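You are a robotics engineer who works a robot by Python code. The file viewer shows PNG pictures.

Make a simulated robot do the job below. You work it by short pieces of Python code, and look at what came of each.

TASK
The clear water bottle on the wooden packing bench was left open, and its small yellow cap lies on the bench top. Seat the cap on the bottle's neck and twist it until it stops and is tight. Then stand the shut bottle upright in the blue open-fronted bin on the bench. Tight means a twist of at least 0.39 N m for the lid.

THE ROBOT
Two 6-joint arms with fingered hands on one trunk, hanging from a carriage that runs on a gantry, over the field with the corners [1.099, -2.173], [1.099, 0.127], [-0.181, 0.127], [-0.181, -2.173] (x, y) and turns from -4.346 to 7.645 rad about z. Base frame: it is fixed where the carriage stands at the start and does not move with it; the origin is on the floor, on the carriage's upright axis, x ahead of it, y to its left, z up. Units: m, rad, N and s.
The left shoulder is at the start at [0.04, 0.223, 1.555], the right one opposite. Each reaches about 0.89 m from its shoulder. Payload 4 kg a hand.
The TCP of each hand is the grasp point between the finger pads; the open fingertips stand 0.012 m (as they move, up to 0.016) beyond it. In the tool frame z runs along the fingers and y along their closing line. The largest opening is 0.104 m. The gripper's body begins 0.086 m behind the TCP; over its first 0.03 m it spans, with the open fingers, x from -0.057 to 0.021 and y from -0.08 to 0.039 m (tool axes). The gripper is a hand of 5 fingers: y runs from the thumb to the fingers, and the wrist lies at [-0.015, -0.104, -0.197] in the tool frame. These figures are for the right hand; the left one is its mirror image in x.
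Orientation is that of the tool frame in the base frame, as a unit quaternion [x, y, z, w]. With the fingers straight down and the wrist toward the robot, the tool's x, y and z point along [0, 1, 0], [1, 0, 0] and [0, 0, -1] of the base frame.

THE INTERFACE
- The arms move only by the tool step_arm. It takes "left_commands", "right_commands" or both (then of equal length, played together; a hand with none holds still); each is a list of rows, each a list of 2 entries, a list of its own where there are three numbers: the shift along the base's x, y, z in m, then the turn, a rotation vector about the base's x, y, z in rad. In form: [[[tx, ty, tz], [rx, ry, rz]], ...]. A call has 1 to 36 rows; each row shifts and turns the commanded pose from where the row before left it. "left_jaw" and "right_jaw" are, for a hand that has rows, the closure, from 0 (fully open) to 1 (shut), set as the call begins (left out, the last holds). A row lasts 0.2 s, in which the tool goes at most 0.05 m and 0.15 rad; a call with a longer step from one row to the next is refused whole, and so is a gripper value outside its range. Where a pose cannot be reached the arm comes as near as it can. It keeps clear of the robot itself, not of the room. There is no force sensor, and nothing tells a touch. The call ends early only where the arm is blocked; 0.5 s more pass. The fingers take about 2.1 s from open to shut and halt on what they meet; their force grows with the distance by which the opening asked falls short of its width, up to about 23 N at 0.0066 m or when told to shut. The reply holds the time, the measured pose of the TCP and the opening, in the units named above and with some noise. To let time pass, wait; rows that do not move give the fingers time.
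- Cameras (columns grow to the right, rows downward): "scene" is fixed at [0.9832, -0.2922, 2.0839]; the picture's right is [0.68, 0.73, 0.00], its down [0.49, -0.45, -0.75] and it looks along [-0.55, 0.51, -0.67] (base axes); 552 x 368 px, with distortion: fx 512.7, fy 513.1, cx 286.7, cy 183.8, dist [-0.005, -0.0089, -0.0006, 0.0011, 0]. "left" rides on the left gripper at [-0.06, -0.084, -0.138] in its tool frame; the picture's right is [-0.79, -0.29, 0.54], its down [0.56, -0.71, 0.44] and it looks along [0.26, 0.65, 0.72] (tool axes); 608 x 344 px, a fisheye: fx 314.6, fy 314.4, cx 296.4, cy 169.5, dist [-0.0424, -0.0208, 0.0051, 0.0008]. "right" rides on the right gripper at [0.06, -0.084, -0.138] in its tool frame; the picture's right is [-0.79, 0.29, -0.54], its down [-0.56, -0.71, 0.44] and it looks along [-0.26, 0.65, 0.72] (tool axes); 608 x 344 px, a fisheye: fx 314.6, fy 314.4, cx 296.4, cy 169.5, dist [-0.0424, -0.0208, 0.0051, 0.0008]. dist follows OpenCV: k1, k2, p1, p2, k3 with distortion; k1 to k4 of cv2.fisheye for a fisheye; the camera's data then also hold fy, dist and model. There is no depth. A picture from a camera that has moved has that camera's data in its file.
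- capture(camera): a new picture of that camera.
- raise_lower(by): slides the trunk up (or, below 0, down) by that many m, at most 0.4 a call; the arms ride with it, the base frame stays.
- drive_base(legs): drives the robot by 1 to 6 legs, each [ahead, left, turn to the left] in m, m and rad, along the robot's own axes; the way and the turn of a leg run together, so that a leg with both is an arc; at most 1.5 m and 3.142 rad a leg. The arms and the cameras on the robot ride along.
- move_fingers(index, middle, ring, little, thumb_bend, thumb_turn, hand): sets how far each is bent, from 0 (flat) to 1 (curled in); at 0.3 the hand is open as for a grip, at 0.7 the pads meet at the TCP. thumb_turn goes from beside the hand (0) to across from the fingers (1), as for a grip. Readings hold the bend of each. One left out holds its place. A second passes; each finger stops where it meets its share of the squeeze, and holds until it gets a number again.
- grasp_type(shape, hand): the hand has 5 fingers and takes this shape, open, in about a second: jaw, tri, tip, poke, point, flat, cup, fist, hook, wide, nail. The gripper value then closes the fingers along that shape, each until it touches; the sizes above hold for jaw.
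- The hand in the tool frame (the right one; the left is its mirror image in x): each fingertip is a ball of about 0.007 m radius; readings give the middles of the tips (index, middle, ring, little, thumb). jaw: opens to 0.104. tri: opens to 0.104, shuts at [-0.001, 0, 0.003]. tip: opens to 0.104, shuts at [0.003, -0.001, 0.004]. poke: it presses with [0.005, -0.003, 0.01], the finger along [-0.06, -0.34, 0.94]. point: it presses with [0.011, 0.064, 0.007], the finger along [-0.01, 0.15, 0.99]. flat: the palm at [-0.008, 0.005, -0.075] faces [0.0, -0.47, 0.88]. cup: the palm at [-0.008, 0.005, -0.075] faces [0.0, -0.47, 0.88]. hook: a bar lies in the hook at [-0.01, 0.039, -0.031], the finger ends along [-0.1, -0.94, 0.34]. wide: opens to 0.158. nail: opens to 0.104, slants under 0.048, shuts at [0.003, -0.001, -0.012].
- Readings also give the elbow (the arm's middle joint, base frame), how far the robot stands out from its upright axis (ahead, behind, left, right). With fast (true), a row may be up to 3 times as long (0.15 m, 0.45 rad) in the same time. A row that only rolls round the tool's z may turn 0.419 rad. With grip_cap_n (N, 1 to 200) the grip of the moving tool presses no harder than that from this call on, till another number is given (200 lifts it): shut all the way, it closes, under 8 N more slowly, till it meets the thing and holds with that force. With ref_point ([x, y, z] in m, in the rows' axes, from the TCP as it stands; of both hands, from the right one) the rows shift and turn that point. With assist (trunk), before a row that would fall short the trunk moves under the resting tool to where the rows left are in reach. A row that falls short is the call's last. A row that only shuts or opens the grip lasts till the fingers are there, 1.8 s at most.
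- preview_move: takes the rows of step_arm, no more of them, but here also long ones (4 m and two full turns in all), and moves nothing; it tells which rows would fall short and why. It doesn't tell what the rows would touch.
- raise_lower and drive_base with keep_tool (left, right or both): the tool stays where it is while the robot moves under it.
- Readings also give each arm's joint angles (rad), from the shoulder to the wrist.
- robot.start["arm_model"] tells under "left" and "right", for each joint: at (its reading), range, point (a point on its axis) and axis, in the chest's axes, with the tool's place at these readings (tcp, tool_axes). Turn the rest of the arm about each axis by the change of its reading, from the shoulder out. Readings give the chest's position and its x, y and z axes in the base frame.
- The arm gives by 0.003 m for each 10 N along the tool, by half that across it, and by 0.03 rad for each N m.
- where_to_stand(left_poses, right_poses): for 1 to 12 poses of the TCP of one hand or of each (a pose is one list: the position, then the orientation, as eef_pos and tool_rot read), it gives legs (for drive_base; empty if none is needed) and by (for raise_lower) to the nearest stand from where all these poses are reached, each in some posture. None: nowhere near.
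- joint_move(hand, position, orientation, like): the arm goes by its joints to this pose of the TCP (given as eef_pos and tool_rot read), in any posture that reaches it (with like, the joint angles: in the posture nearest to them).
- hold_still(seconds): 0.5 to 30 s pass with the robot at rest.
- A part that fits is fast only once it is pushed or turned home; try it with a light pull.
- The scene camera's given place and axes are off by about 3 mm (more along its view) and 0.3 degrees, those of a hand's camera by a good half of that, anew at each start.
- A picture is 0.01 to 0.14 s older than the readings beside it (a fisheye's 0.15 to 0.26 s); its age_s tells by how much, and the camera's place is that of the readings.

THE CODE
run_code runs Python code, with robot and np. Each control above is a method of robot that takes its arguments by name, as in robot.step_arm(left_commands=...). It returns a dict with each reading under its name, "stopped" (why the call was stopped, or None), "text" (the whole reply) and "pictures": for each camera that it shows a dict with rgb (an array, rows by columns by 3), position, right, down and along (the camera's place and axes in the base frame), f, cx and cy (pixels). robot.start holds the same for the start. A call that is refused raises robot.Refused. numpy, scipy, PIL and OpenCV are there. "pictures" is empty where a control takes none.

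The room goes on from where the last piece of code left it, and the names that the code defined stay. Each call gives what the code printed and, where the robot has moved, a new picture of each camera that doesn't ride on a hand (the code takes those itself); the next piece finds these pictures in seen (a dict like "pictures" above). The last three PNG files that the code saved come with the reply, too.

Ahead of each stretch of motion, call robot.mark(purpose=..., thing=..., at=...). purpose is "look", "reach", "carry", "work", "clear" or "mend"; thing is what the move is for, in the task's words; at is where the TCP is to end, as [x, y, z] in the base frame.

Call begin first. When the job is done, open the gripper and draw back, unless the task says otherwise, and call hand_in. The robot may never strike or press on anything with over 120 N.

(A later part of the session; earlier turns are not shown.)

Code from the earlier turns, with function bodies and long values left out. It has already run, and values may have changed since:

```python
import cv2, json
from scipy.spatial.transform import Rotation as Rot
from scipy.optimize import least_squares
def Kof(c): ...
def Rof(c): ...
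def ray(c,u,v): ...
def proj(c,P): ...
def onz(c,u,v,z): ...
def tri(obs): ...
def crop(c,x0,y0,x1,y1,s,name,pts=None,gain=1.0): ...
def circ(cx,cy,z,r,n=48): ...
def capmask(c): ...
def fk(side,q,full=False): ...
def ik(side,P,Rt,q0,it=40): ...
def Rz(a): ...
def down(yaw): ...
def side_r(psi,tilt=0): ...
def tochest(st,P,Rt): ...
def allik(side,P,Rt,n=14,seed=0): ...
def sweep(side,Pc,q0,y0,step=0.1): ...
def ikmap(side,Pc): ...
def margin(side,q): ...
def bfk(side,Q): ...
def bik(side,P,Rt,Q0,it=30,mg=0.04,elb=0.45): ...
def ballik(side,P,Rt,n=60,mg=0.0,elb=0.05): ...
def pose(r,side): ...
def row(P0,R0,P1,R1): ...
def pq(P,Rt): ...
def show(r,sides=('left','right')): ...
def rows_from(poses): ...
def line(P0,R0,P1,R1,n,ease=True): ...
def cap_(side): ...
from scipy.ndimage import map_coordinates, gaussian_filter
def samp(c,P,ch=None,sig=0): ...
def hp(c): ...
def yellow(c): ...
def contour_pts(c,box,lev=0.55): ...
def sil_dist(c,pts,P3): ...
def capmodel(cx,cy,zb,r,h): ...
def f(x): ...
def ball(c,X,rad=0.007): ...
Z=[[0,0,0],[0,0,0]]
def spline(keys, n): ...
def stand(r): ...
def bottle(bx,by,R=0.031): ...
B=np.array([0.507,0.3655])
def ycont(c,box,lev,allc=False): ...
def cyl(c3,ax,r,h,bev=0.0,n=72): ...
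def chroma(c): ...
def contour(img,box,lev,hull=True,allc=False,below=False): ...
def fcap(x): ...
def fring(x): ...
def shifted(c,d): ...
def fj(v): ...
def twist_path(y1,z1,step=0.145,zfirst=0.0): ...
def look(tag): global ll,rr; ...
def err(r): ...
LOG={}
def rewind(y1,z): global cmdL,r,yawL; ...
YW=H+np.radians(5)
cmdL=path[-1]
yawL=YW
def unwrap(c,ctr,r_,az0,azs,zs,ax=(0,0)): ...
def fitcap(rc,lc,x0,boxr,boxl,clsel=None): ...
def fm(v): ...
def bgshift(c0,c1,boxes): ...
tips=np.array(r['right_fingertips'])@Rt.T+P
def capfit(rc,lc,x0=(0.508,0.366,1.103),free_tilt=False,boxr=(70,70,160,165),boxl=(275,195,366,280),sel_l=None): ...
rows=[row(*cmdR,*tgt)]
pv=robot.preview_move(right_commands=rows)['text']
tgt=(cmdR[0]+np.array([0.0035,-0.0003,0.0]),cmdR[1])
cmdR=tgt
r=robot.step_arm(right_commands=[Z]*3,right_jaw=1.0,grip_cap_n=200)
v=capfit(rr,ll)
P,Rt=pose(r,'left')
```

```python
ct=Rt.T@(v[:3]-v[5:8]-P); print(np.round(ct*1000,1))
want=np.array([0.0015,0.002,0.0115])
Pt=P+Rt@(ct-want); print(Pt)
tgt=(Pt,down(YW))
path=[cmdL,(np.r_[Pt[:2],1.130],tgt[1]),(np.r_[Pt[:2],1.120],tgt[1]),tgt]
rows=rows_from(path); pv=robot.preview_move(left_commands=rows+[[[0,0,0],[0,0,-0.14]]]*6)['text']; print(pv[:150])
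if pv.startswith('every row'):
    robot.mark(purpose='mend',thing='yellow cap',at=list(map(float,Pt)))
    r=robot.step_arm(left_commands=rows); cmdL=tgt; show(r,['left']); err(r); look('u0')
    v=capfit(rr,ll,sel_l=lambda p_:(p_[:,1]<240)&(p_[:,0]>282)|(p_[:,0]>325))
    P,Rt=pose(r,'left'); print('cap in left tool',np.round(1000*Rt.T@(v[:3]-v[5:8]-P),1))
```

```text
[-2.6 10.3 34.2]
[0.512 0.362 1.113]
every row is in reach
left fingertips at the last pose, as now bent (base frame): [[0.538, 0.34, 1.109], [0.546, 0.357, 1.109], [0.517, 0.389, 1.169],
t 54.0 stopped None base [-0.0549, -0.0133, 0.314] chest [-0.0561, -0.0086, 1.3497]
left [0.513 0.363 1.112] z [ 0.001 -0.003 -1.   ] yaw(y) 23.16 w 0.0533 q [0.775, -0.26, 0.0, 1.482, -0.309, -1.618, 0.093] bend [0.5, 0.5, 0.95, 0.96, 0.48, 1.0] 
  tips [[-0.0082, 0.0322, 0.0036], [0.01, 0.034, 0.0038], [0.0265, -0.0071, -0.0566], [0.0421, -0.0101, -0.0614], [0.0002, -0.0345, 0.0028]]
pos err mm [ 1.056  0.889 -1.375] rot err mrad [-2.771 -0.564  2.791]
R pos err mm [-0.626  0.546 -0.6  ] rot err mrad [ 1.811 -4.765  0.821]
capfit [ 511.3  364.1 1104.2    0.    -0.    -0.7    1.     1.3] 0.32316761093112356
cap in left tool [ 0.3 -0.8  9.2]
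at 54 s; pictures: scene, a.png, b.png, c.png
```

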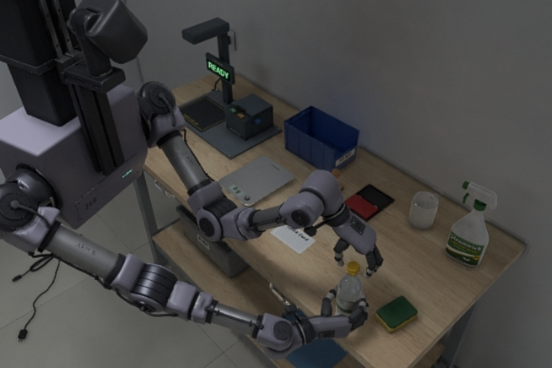

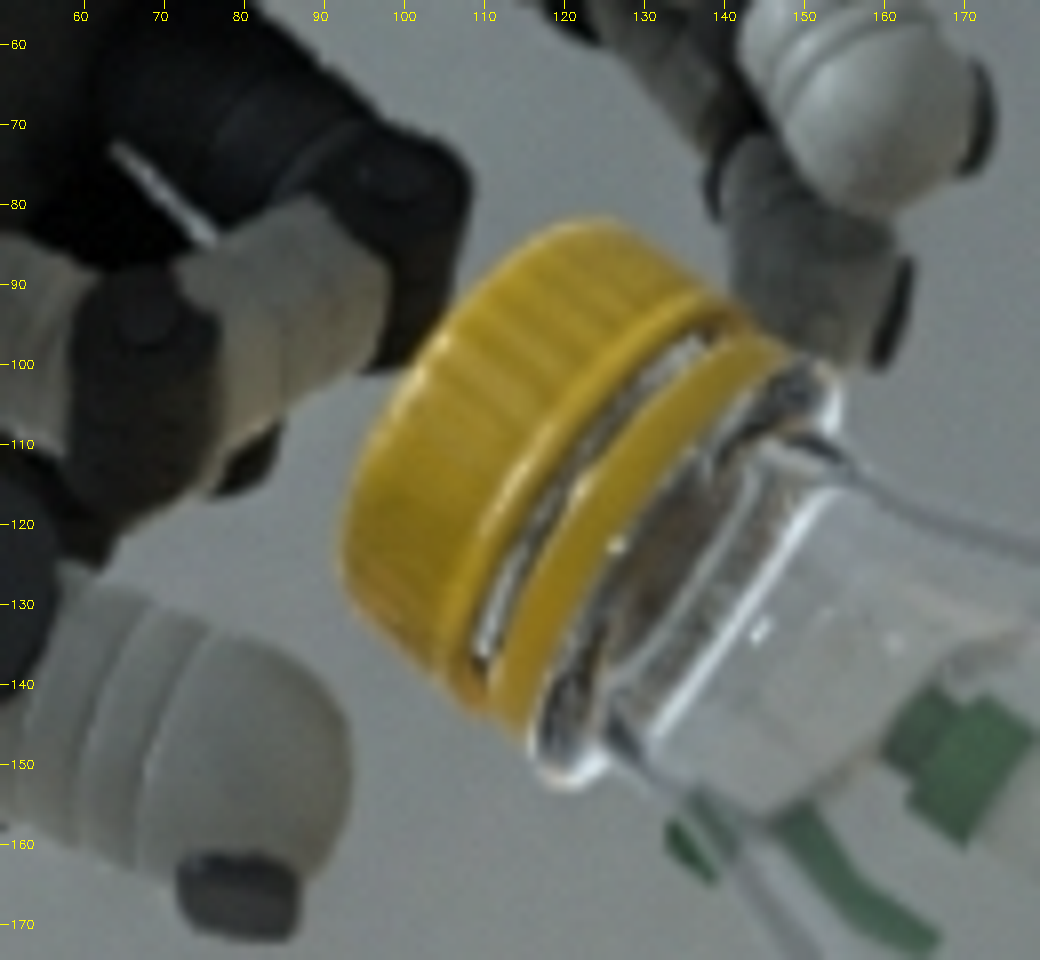

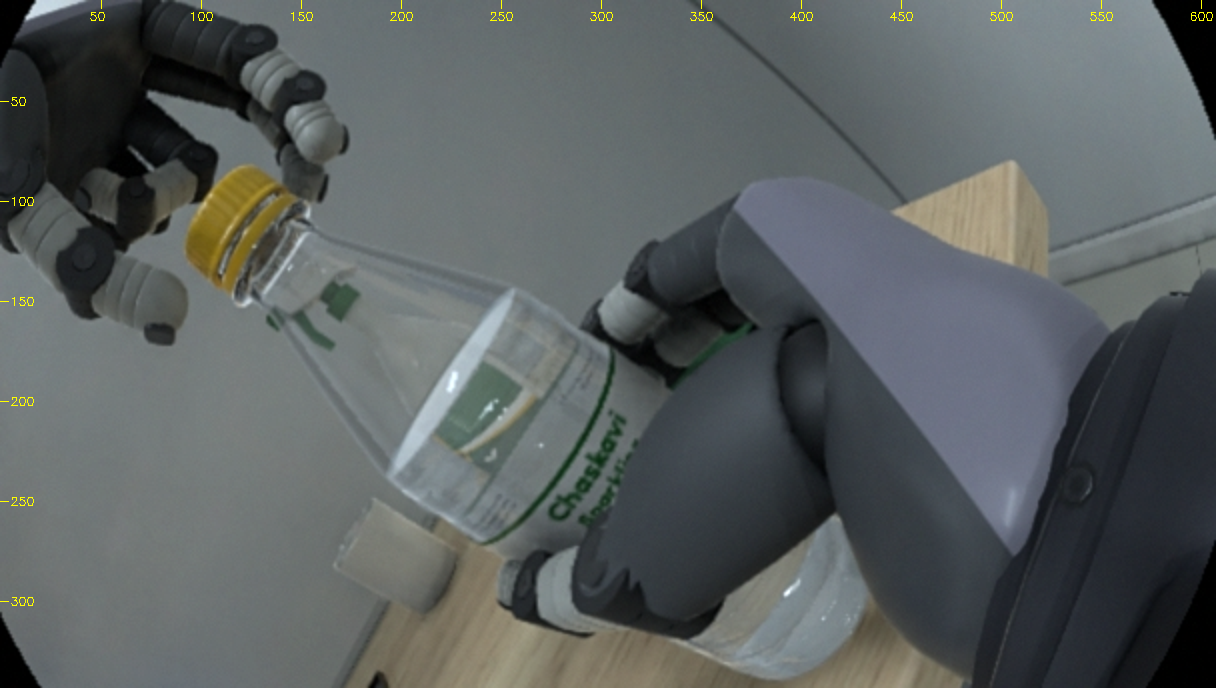

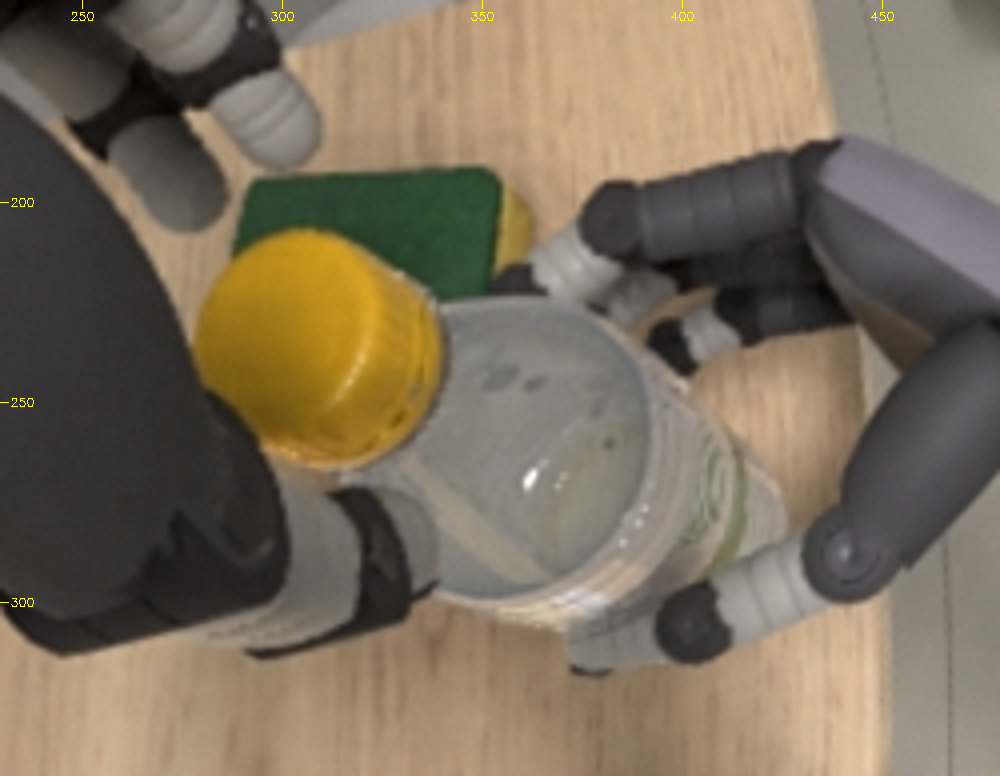

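```python
tgt=(cmdL[0]+cmdL[1]@np.array([-0.002,-0.002,-0.0015]),cmdL[1])
robot.mark(purpose='work',thing='yellow cap',at=list(map(float,tgt[0])))
r=robot.step_arm(left_commands=[row(*cmdL,*tgt)]+[Z]*7,left_jaw=1.0); cmdL=tgt; show(r); err(r); look('g0')
sel=lambda p_:(p_[:,1]<236)&(p_[:,0]>282)|(p_[:,0]>331)
```

```text
t 56.1 stopped None base [-0.0549, -0.0133, 0.314] chest [-0.0561, -0.0087, 1.3497]
left [0.511 0.361 1.114] z [ 0.003 -0.002 -1.   ] yaw(y) 23.26 w 0.0191 q [0.773, -0.267, 0.0, 1.489, -0.318, -1.621, 0.093] bend [0.62, 0.63, 1.0, 1.0, 0.59, 1.0] 
  tips [[-0.0074, 0.0153, 0.0037], [0.0095, 0.0165, 0.0039], [0.0269, -0.0057, -0.0617], [0.0423, -0.0101, -0.0672], [-0.0004, -0.0211, 0.0028]]
right [0.51  0.365 0.996] z [-0.326  0.946  0.001] yaw(y) 19.00 w 0.0486 q [0.735, -0.318, 0.0, 0.618, 1.567, -0.7, -0.302] bend [0.52, 0.51, 0.51, 0.54, 0.52, 1.0] 
  tips [[0.0087, 0.0308, 0.0043], [-0.0088, 0.0312, 0.0042], [-0.0286, 0.0325, 0.0], [-0.049, 0.0289, -0.0131], [-0.0004, -0.0366, 0.0029]]
pos err mm [ 0.116  1.011 -0.675] rot err mrad [-2.208 -3.336  4.461]
R pos err mm [-0.626  0.546 -0.6  ] rot err mrad [ 2.634 -3.616  0.   ]
at 56 s; pictures: scene, a.png, b.png, c.png
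```

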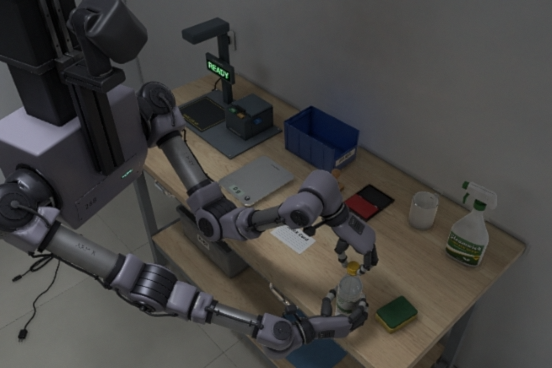

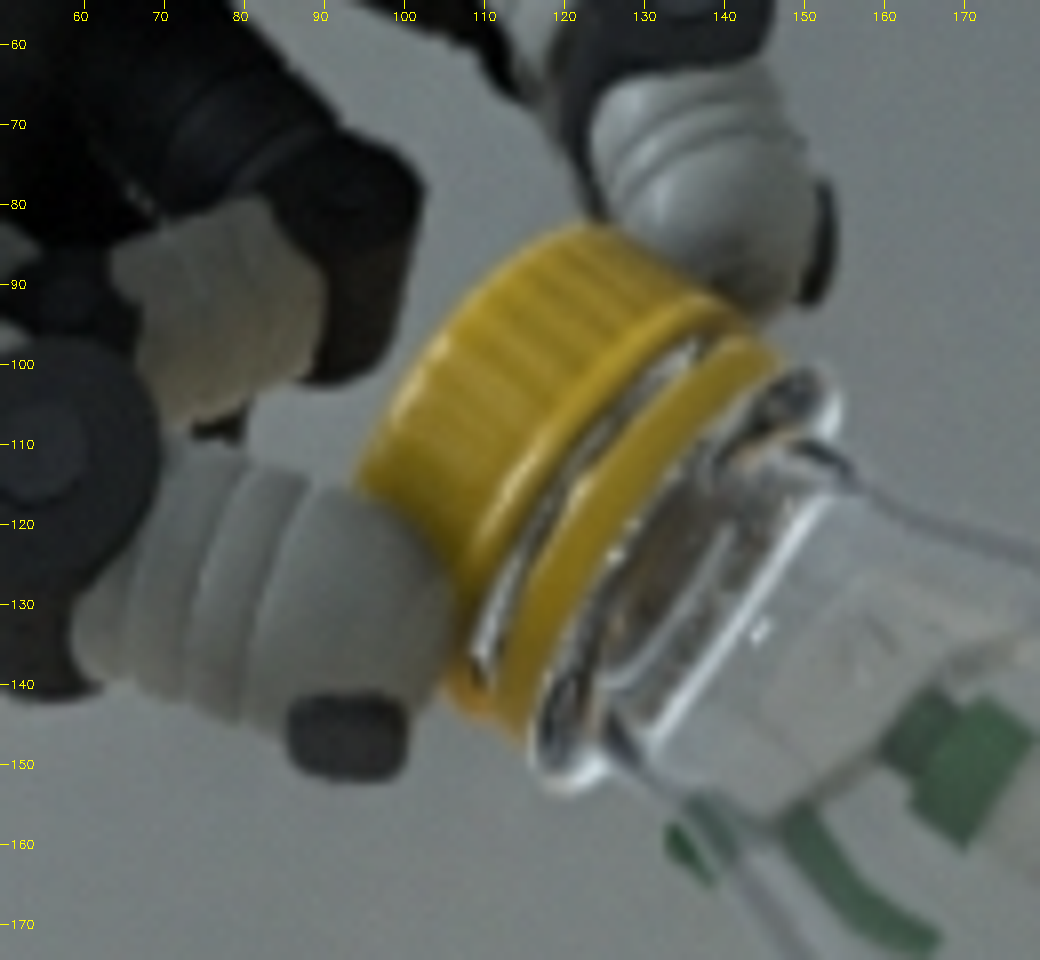

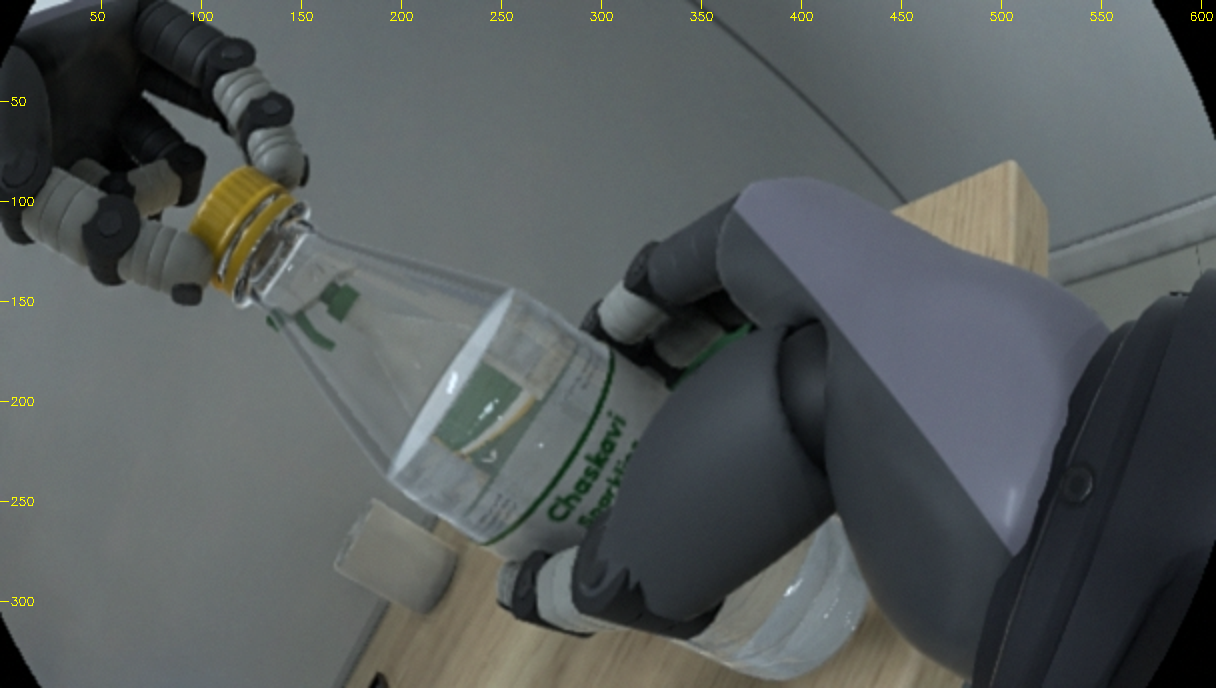

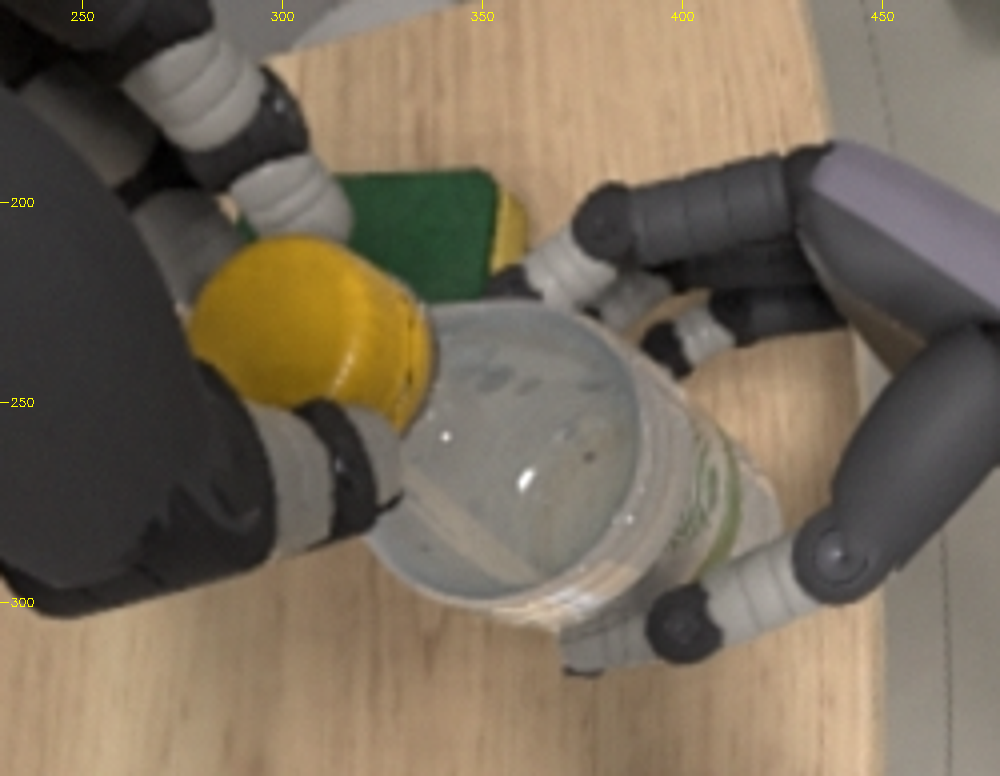

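```python
o=np.array([0.002,-0.002,0]); AX=(cmdL[0]+cmdL[1]@o)[:2]
def ecc(c0,c1,box,img=lambda c:c['rgb'].mean(2)):
    x0,y0,x1,y1=box; a=img(c0).astype(np.float32); b=img(c1).astype(np.float32); W=np.array([[1,0,x0],[0,1,y0]],np.float32)
    try: _,W=cv2.findTransformECC(a[y0:y1,x0:x1],b,W,cv2.MOTION_TRANSLATION,(3,100,1e-6),None,3); return W[:,2]-[x0,y0]
    except Exception: return np.array([np.nan]*2)
def status(tag,ref='g0'):
    rc,lc,rd=LOG[tag]; r0_,l0_,_=LOG[ref]
    P,Rt=pose(rd,'left'); Pr_,Rr_=pose(rd,'right')
    print(tag,'L dp',(P-cmdL[0])*1e3,'dr',Rot.from_matrix(Rt@cmdL[1].T).as_rotvec()*1e3,'| R dp',(Pr_-cmdR[0])*1e3,'dr',Rot.from_matrix(Rr_@cmdR[1].T).as_rotvec()*1e3)
    print('   tips',np.array(rd['left_fingertips'])[[0,1,4]].ravel()*1e3,'w',rd['left_gripper_width'],'bend',rd['left_bend'])
    sh=ecc(l0_,lc,(285,203,340,240),yellow)
    print('   cap shift in L px',sh,' neck in R px',ecc(r0_,rc,(135,108,165,128)),'label',ecc(r0_,rc,(275,205,315,255)),'bg',ecc(r0_,rc,(480,70,530,112)),ecc(r0_,rc,(163,275,215,312)))
    return sh
def tstep(deg,tag,dz=0.0):
    global r,cmdL,yawL
    y1=yawL-np.radians(deg); path=twist_path(y1,cmdL[0][2]+dz,step=0.1)
    r=robot.step_arm(left_commands=rows_from(path)); cmdL=path[-1]; yawL=y1; look(tag); return status(tag)
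status('g0')
sh=tstep(9,'g9')
```

```text
g0 L dp [ 0.116  1.011 -0.675] dr [-2.208 -3.336  4.461] | R dp [-0.626  0.546 -0.6  ] dr [ 2.634 -3.616  0.   ]
   tips [ -7.4  15.3   3.7   9.5  16.5   3.9  -0.4 -21.1   2.8] w 0.0191 bend [0.62, 0.63, 1.0, 1.0, 0.59, 1.0]
   cap shift in L px [-0.02   0.001]  neck in R px [0.013 0.026] label [0.01  0.009] bg [0.016 0.018] [-0.019 -0.032]
g9 L dp [ 0.514  0.108 -1.475] dr [0.886 4.382 2.26 ] | R dp [-0.526  0.546 -0.7  ] dr [ 6.088 -6.08  -5.097]
   tips [ -7.4  15.3   3.7   9.5  16.5   3.9  -2.6 -21.2   3.4] w 0.0188 bend [0.62, 0.63, 1.0, 1.0, 0.59, 1.0]
   cap shift in L px [-0.458  0.119]  neck in R px [-0.075 -0.46 ] label [-0.469  0.384] bg [-0.43   0.294] [-0.5    0.472]
at 57 s; pictures: scene, a.png, b.png, c.png
```

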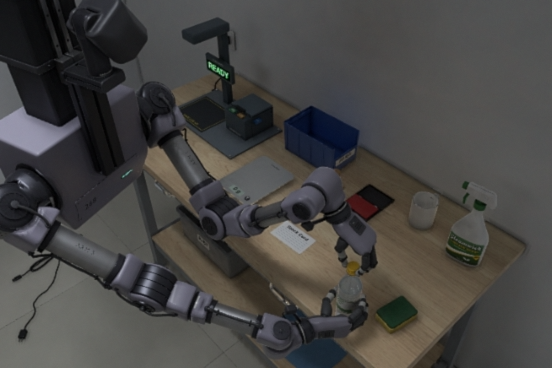

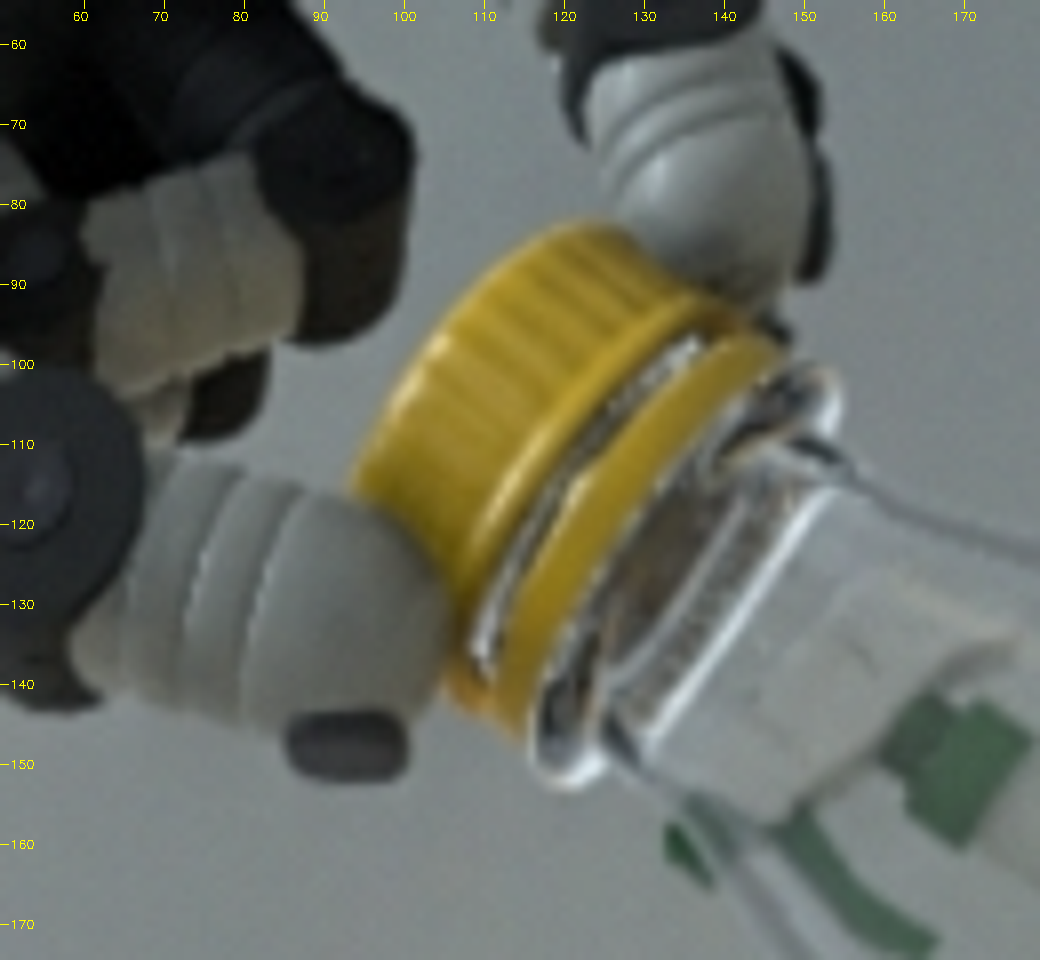

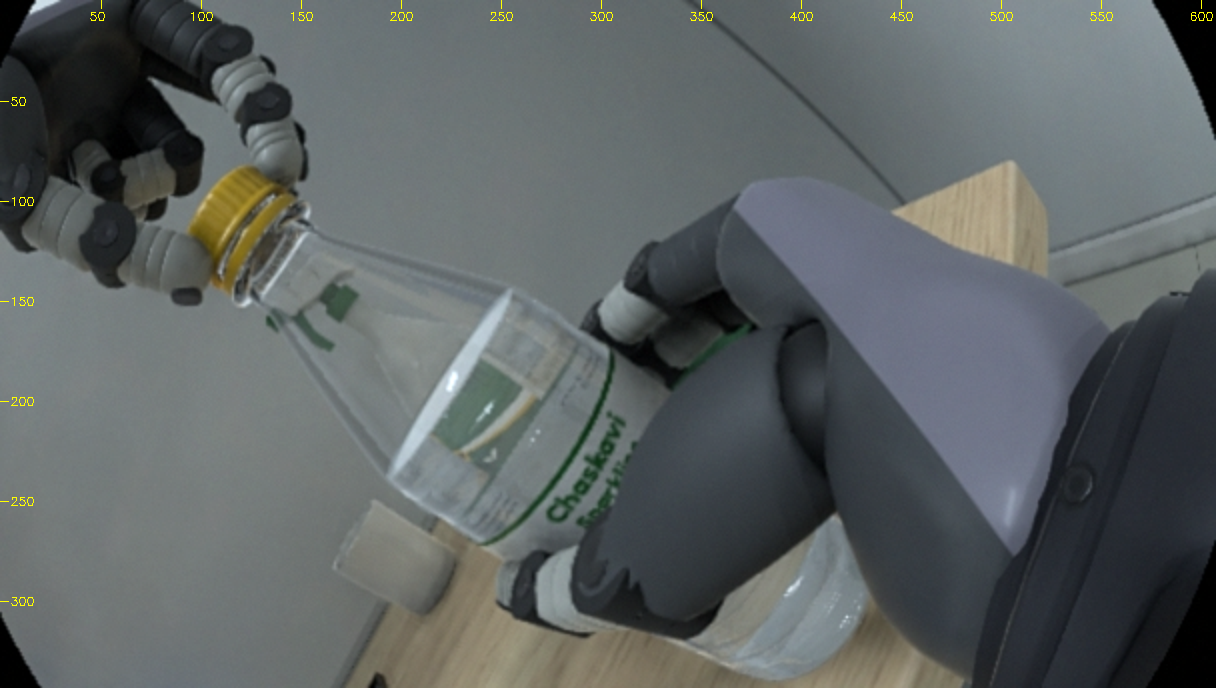

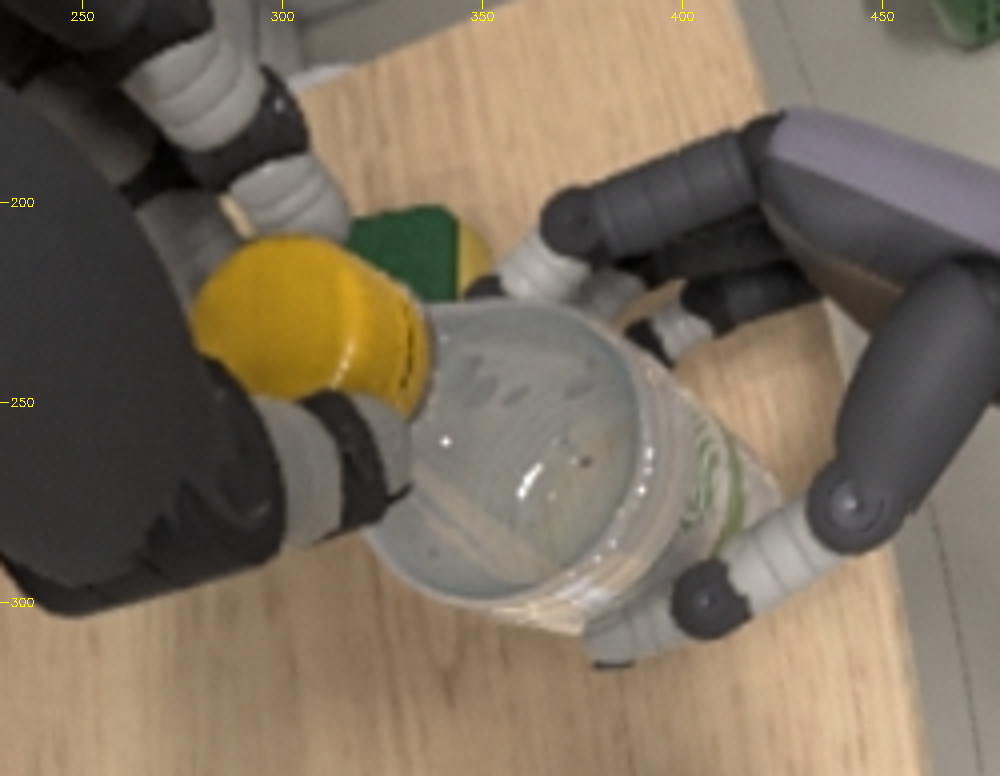

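```python
C0=np.array([0.5113,0.3640,1.1041])
def ribs(tag,ref='g0'):
    rc=LOG[tag][0]; r0_=LOG[ref][0]
    sh=ecc(r0_,rc,(104,92,150,140),chroma) if tag!=ref else np.zeros(2)
    sh=ecc(r0_,rc,(118,104,160,150))
    d=r0_['position']-C0; az0=np.arctan2(d[1],d[0]); azs=np.radians(np.arange(-25,50,0.25)); zs=np.linspace(0.003,0.0095,12)
    A,Zz=np.meshgrid(az0+azs,zs); P=np.c_[C0[0]+0.0152*np.cos(A.ravel()),C0[1]+0.0152*np.sin(A.ravel()),C0[2]+Zz.ravel()]
    uv=proj(r0_,P)+sh; g=map_coordinates(rc['rgb'][...,:2].astype(float).mean(2),[uv[:,1],uv[:,0]],order=3).reshape(A.shape).mean(0)
    g=g/gaussian_filter(g,24)-1
    return np.degrees(azs),g
def ribphase(tag,per):
    a,g=ribs(tag); w=np.hanning(len(a)); z=(g*w*np.exp(-2j*np.pi*a/per)).sum()/w.sum(); return -np.angle(z)/2/np.pi*per,abs(z)
pers=np.arange(7,16,0.1); amp=[ribphase('g9',p_)[1] for p_ in pers]; PER=pers[np.argmax(amp)]; print('rib period',PER)
sh=tstep(6,'g15')
for t in ('mend3','u0','g0','g9','g15'): print(t,ribphase(t,PER))
```

```text
rib period 11.799999999999983
g15 L dp [ 0.579  0.254 -1.475] dr [ 4.332 -1.115  7.625] | R dp [-0.426  0.546 -0.8  ] dr [ 6.083 -6.075 -7.394]
   tips [ -7.4  15.3   3.7   9.5  16.3   3.5  -2.7 -21.6   3. ] w 0.0187 bend [0.62, 0.63, 1.0, 1.0, 0.59, 0.99]
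   cap shift in L px [-0.429  0.414]  neck in R px [-0.006 -0.616] label [-0.768  1.014] bg [-0.669  0.685] [-0.649  1.081]
mend3 (np.float64(-5.414577880177043), np.float64(0.02004849560322772))
u0 (np.float64(-5.636128634516788), np.float64(0.018161481478017966))
g0 (np.float64(5.457711968942113), np.float64(0.016956863042542472))
g9 (np.float64(5.283224969376681), np.float64(0.017760739874287647))
g15 (np.float64(4.964256581970841), np.float64(0.020774276922556924))
at 58 s; pictures: scene, a.png, b.png, c.png
```

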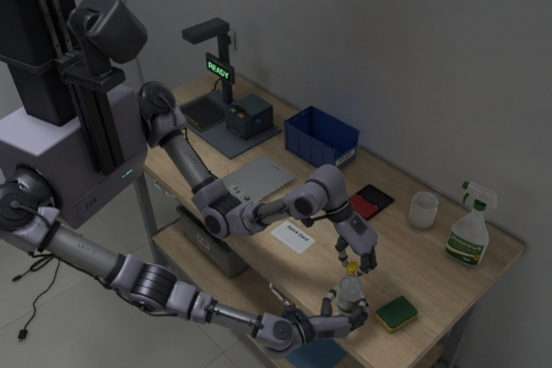

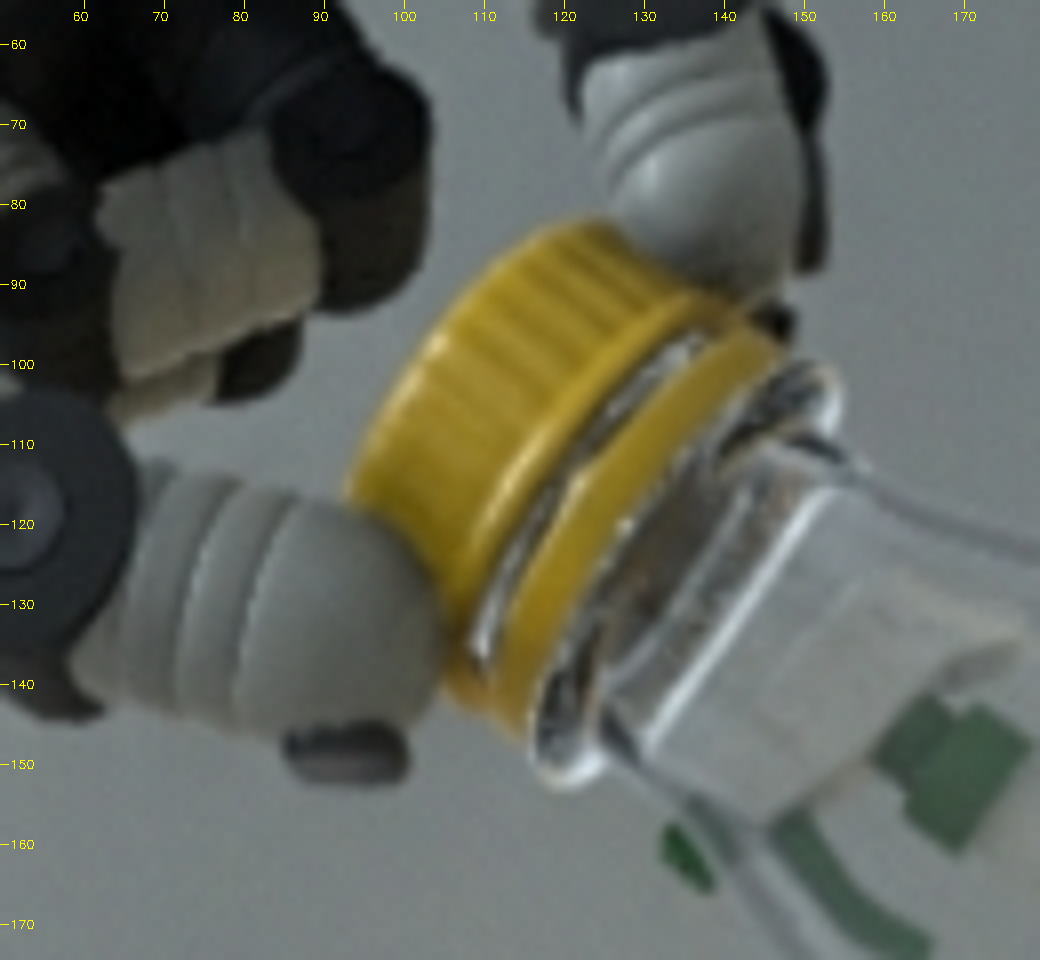

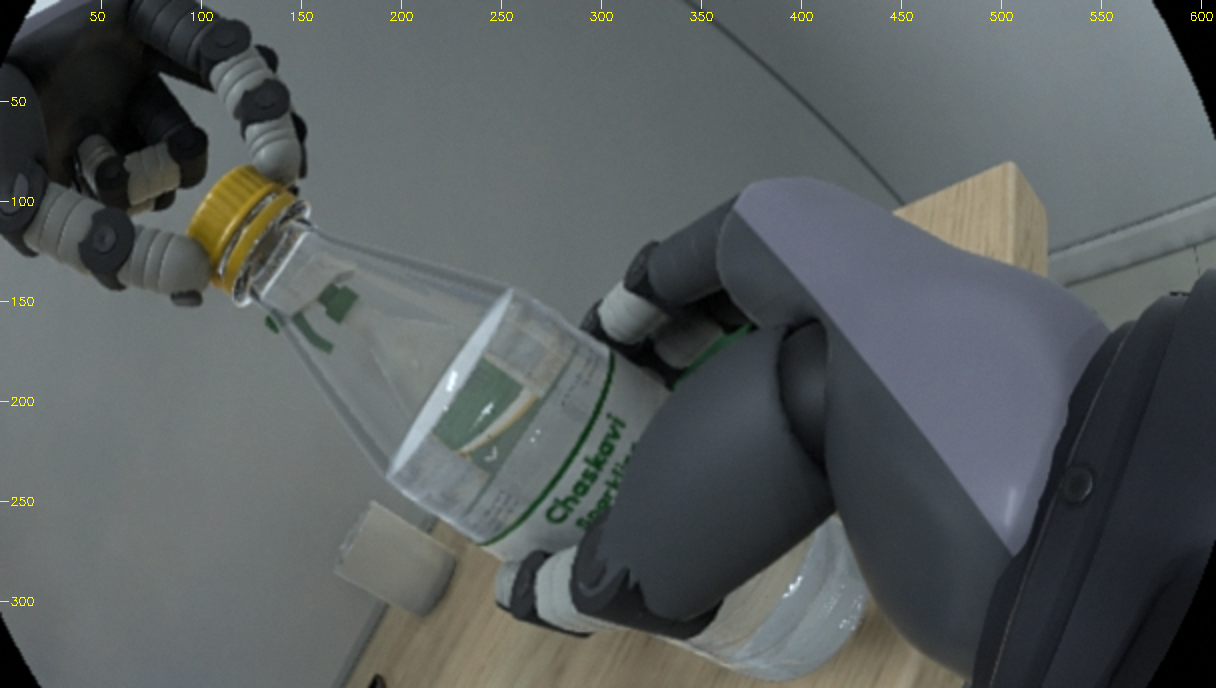

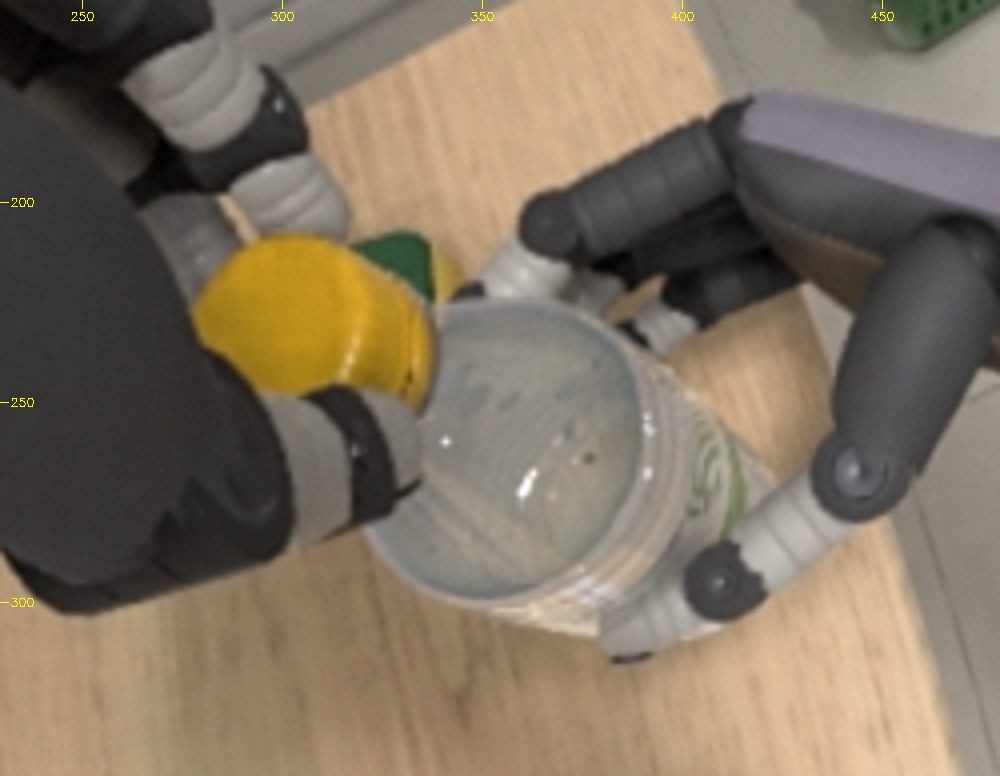

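```python
sh=tstep(6,'g21'); print(ribphase('g21',PER))
if np.linalg.norm(sh)<2.5:
    sh=tstep(6,'g27'); print(ribphase('g27',PER))
```

```text
g21 L dp [ 0.369  0.58  -1.475] dr [ 8.532 -2.68  13.175] | R dp [-0.326  1.446 -1.   ] dr [  2.141  -6.737 -11.341]
   tips [ -7.4  15.3   3.7   9.5  16.3   3.5  -2.7 -21.6   3. ] w 0.0187 bend [0.63, 0.63, 1.0, 1.0, 0.59, 0.99]
   cap shift in L px [-0.184  0.77 ]  neck in R px [-0.585 -0.288] label [-1.235  2.018] bg [-1.235  1.111] [-1.344  2.192]
(np.float64(2.742499339198576), np.float64(0.027061745889871536))
g27 L dp [ 0.882  0.786 -1.575] dr [ 4.193 -1.562 11.797] | R dp [ 0.074  1.346 -0.9  ] dr [  1.32   -7.886 -14.46 ]
   tips [ -7.   16.2   4.9   9.5  16.3   3.5  -0.7 -21.3   3.2] w 0.0184 bend [0.62, 0.63, 1.0, 1.0, 0.59, 1.0]
   cap shift in L px [ 0.498 -0.717]  neck in R px [-0.818 -0.157] label [-0.943  2.48 ] bg [-1.104  1.01 ] [-1.377  2.265]
(np.float64(1.887403752655522), np.float64(0.029758352351075122))
at 60 s; pictures: scene, a.png, b.png, c.png
```

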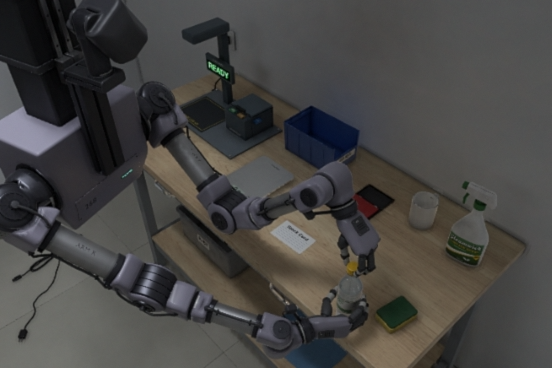

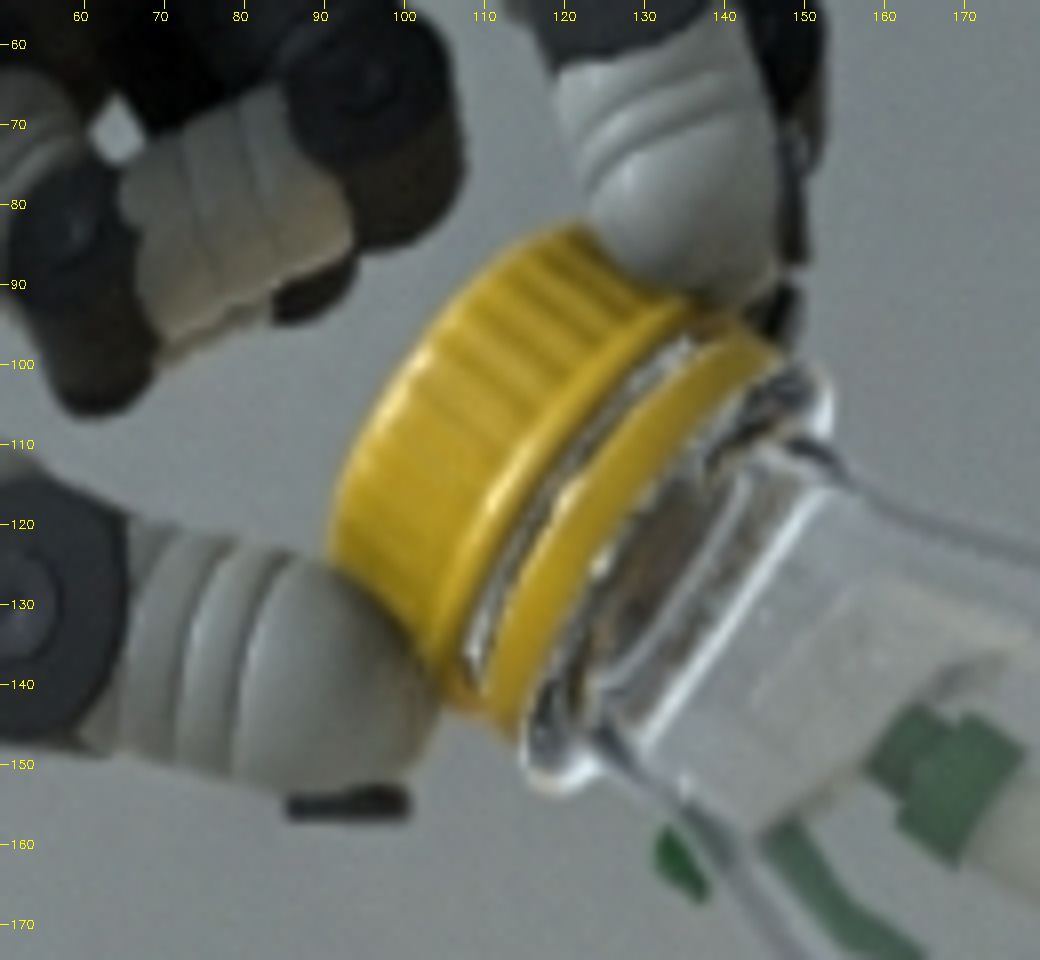

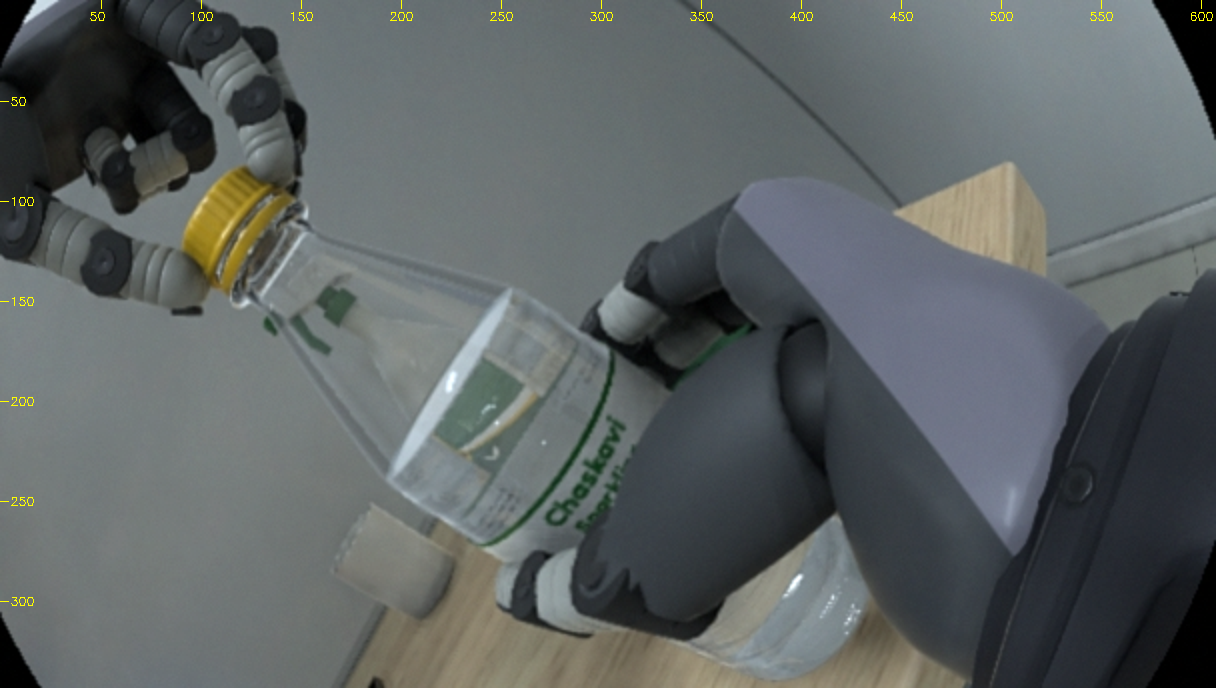

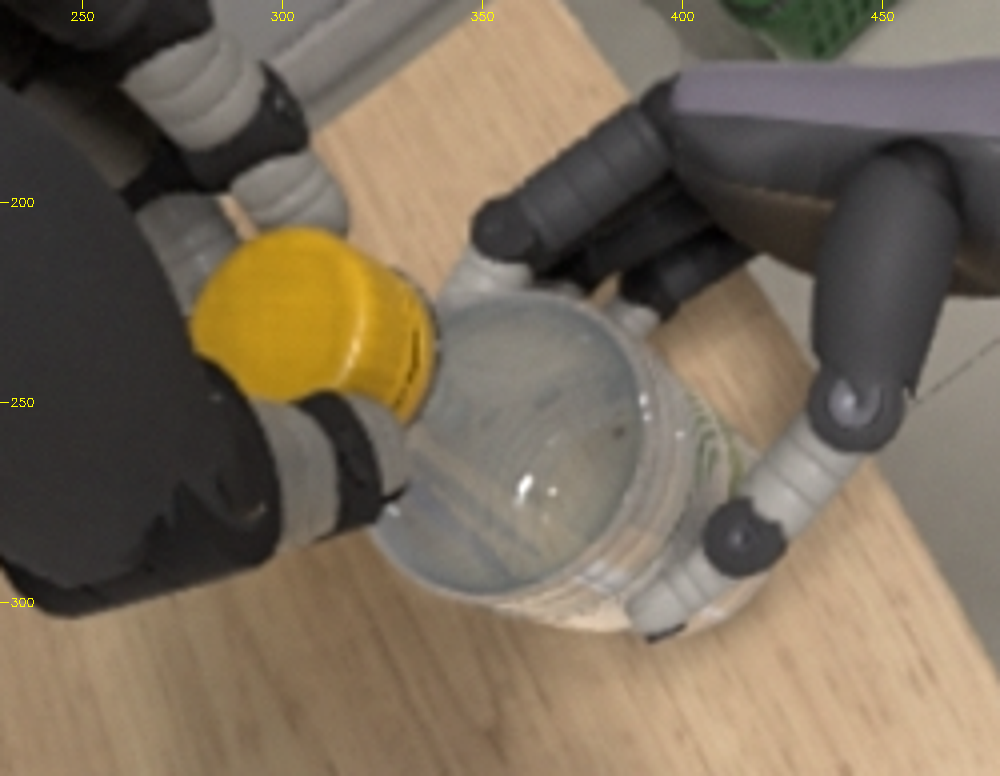

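```python
sh=tstep(6,'g33'); print(ribphase('g33',PER))
```

```text
g33 L dp [ 1.116  1.068 -1.675] dr [ 0.     0.    14.478] | R dp [ 0.174  1.546 -0.9  ] dr [  2.142  -6.739 -15.289]
   tips [ -7.   16.2   4.9   9.5  16.3   3.5  -0.7 -21.3   3.2] w 0.0184 bend [0.62, 0.64, 1.0, 1.0, 0.59, 1.0]
   cap shift in L px [ 1.12  -1.201]  neck in R px [-0.457 -1.462] label [-0.733  3.249] bg [-1.526  1.817] [-1.914  2.729]
(np.float64(-0.5297266265493396), np.float64(0.031509745251038376))
at 61 s; pictures: scene, a.png, b.png, c.png
```

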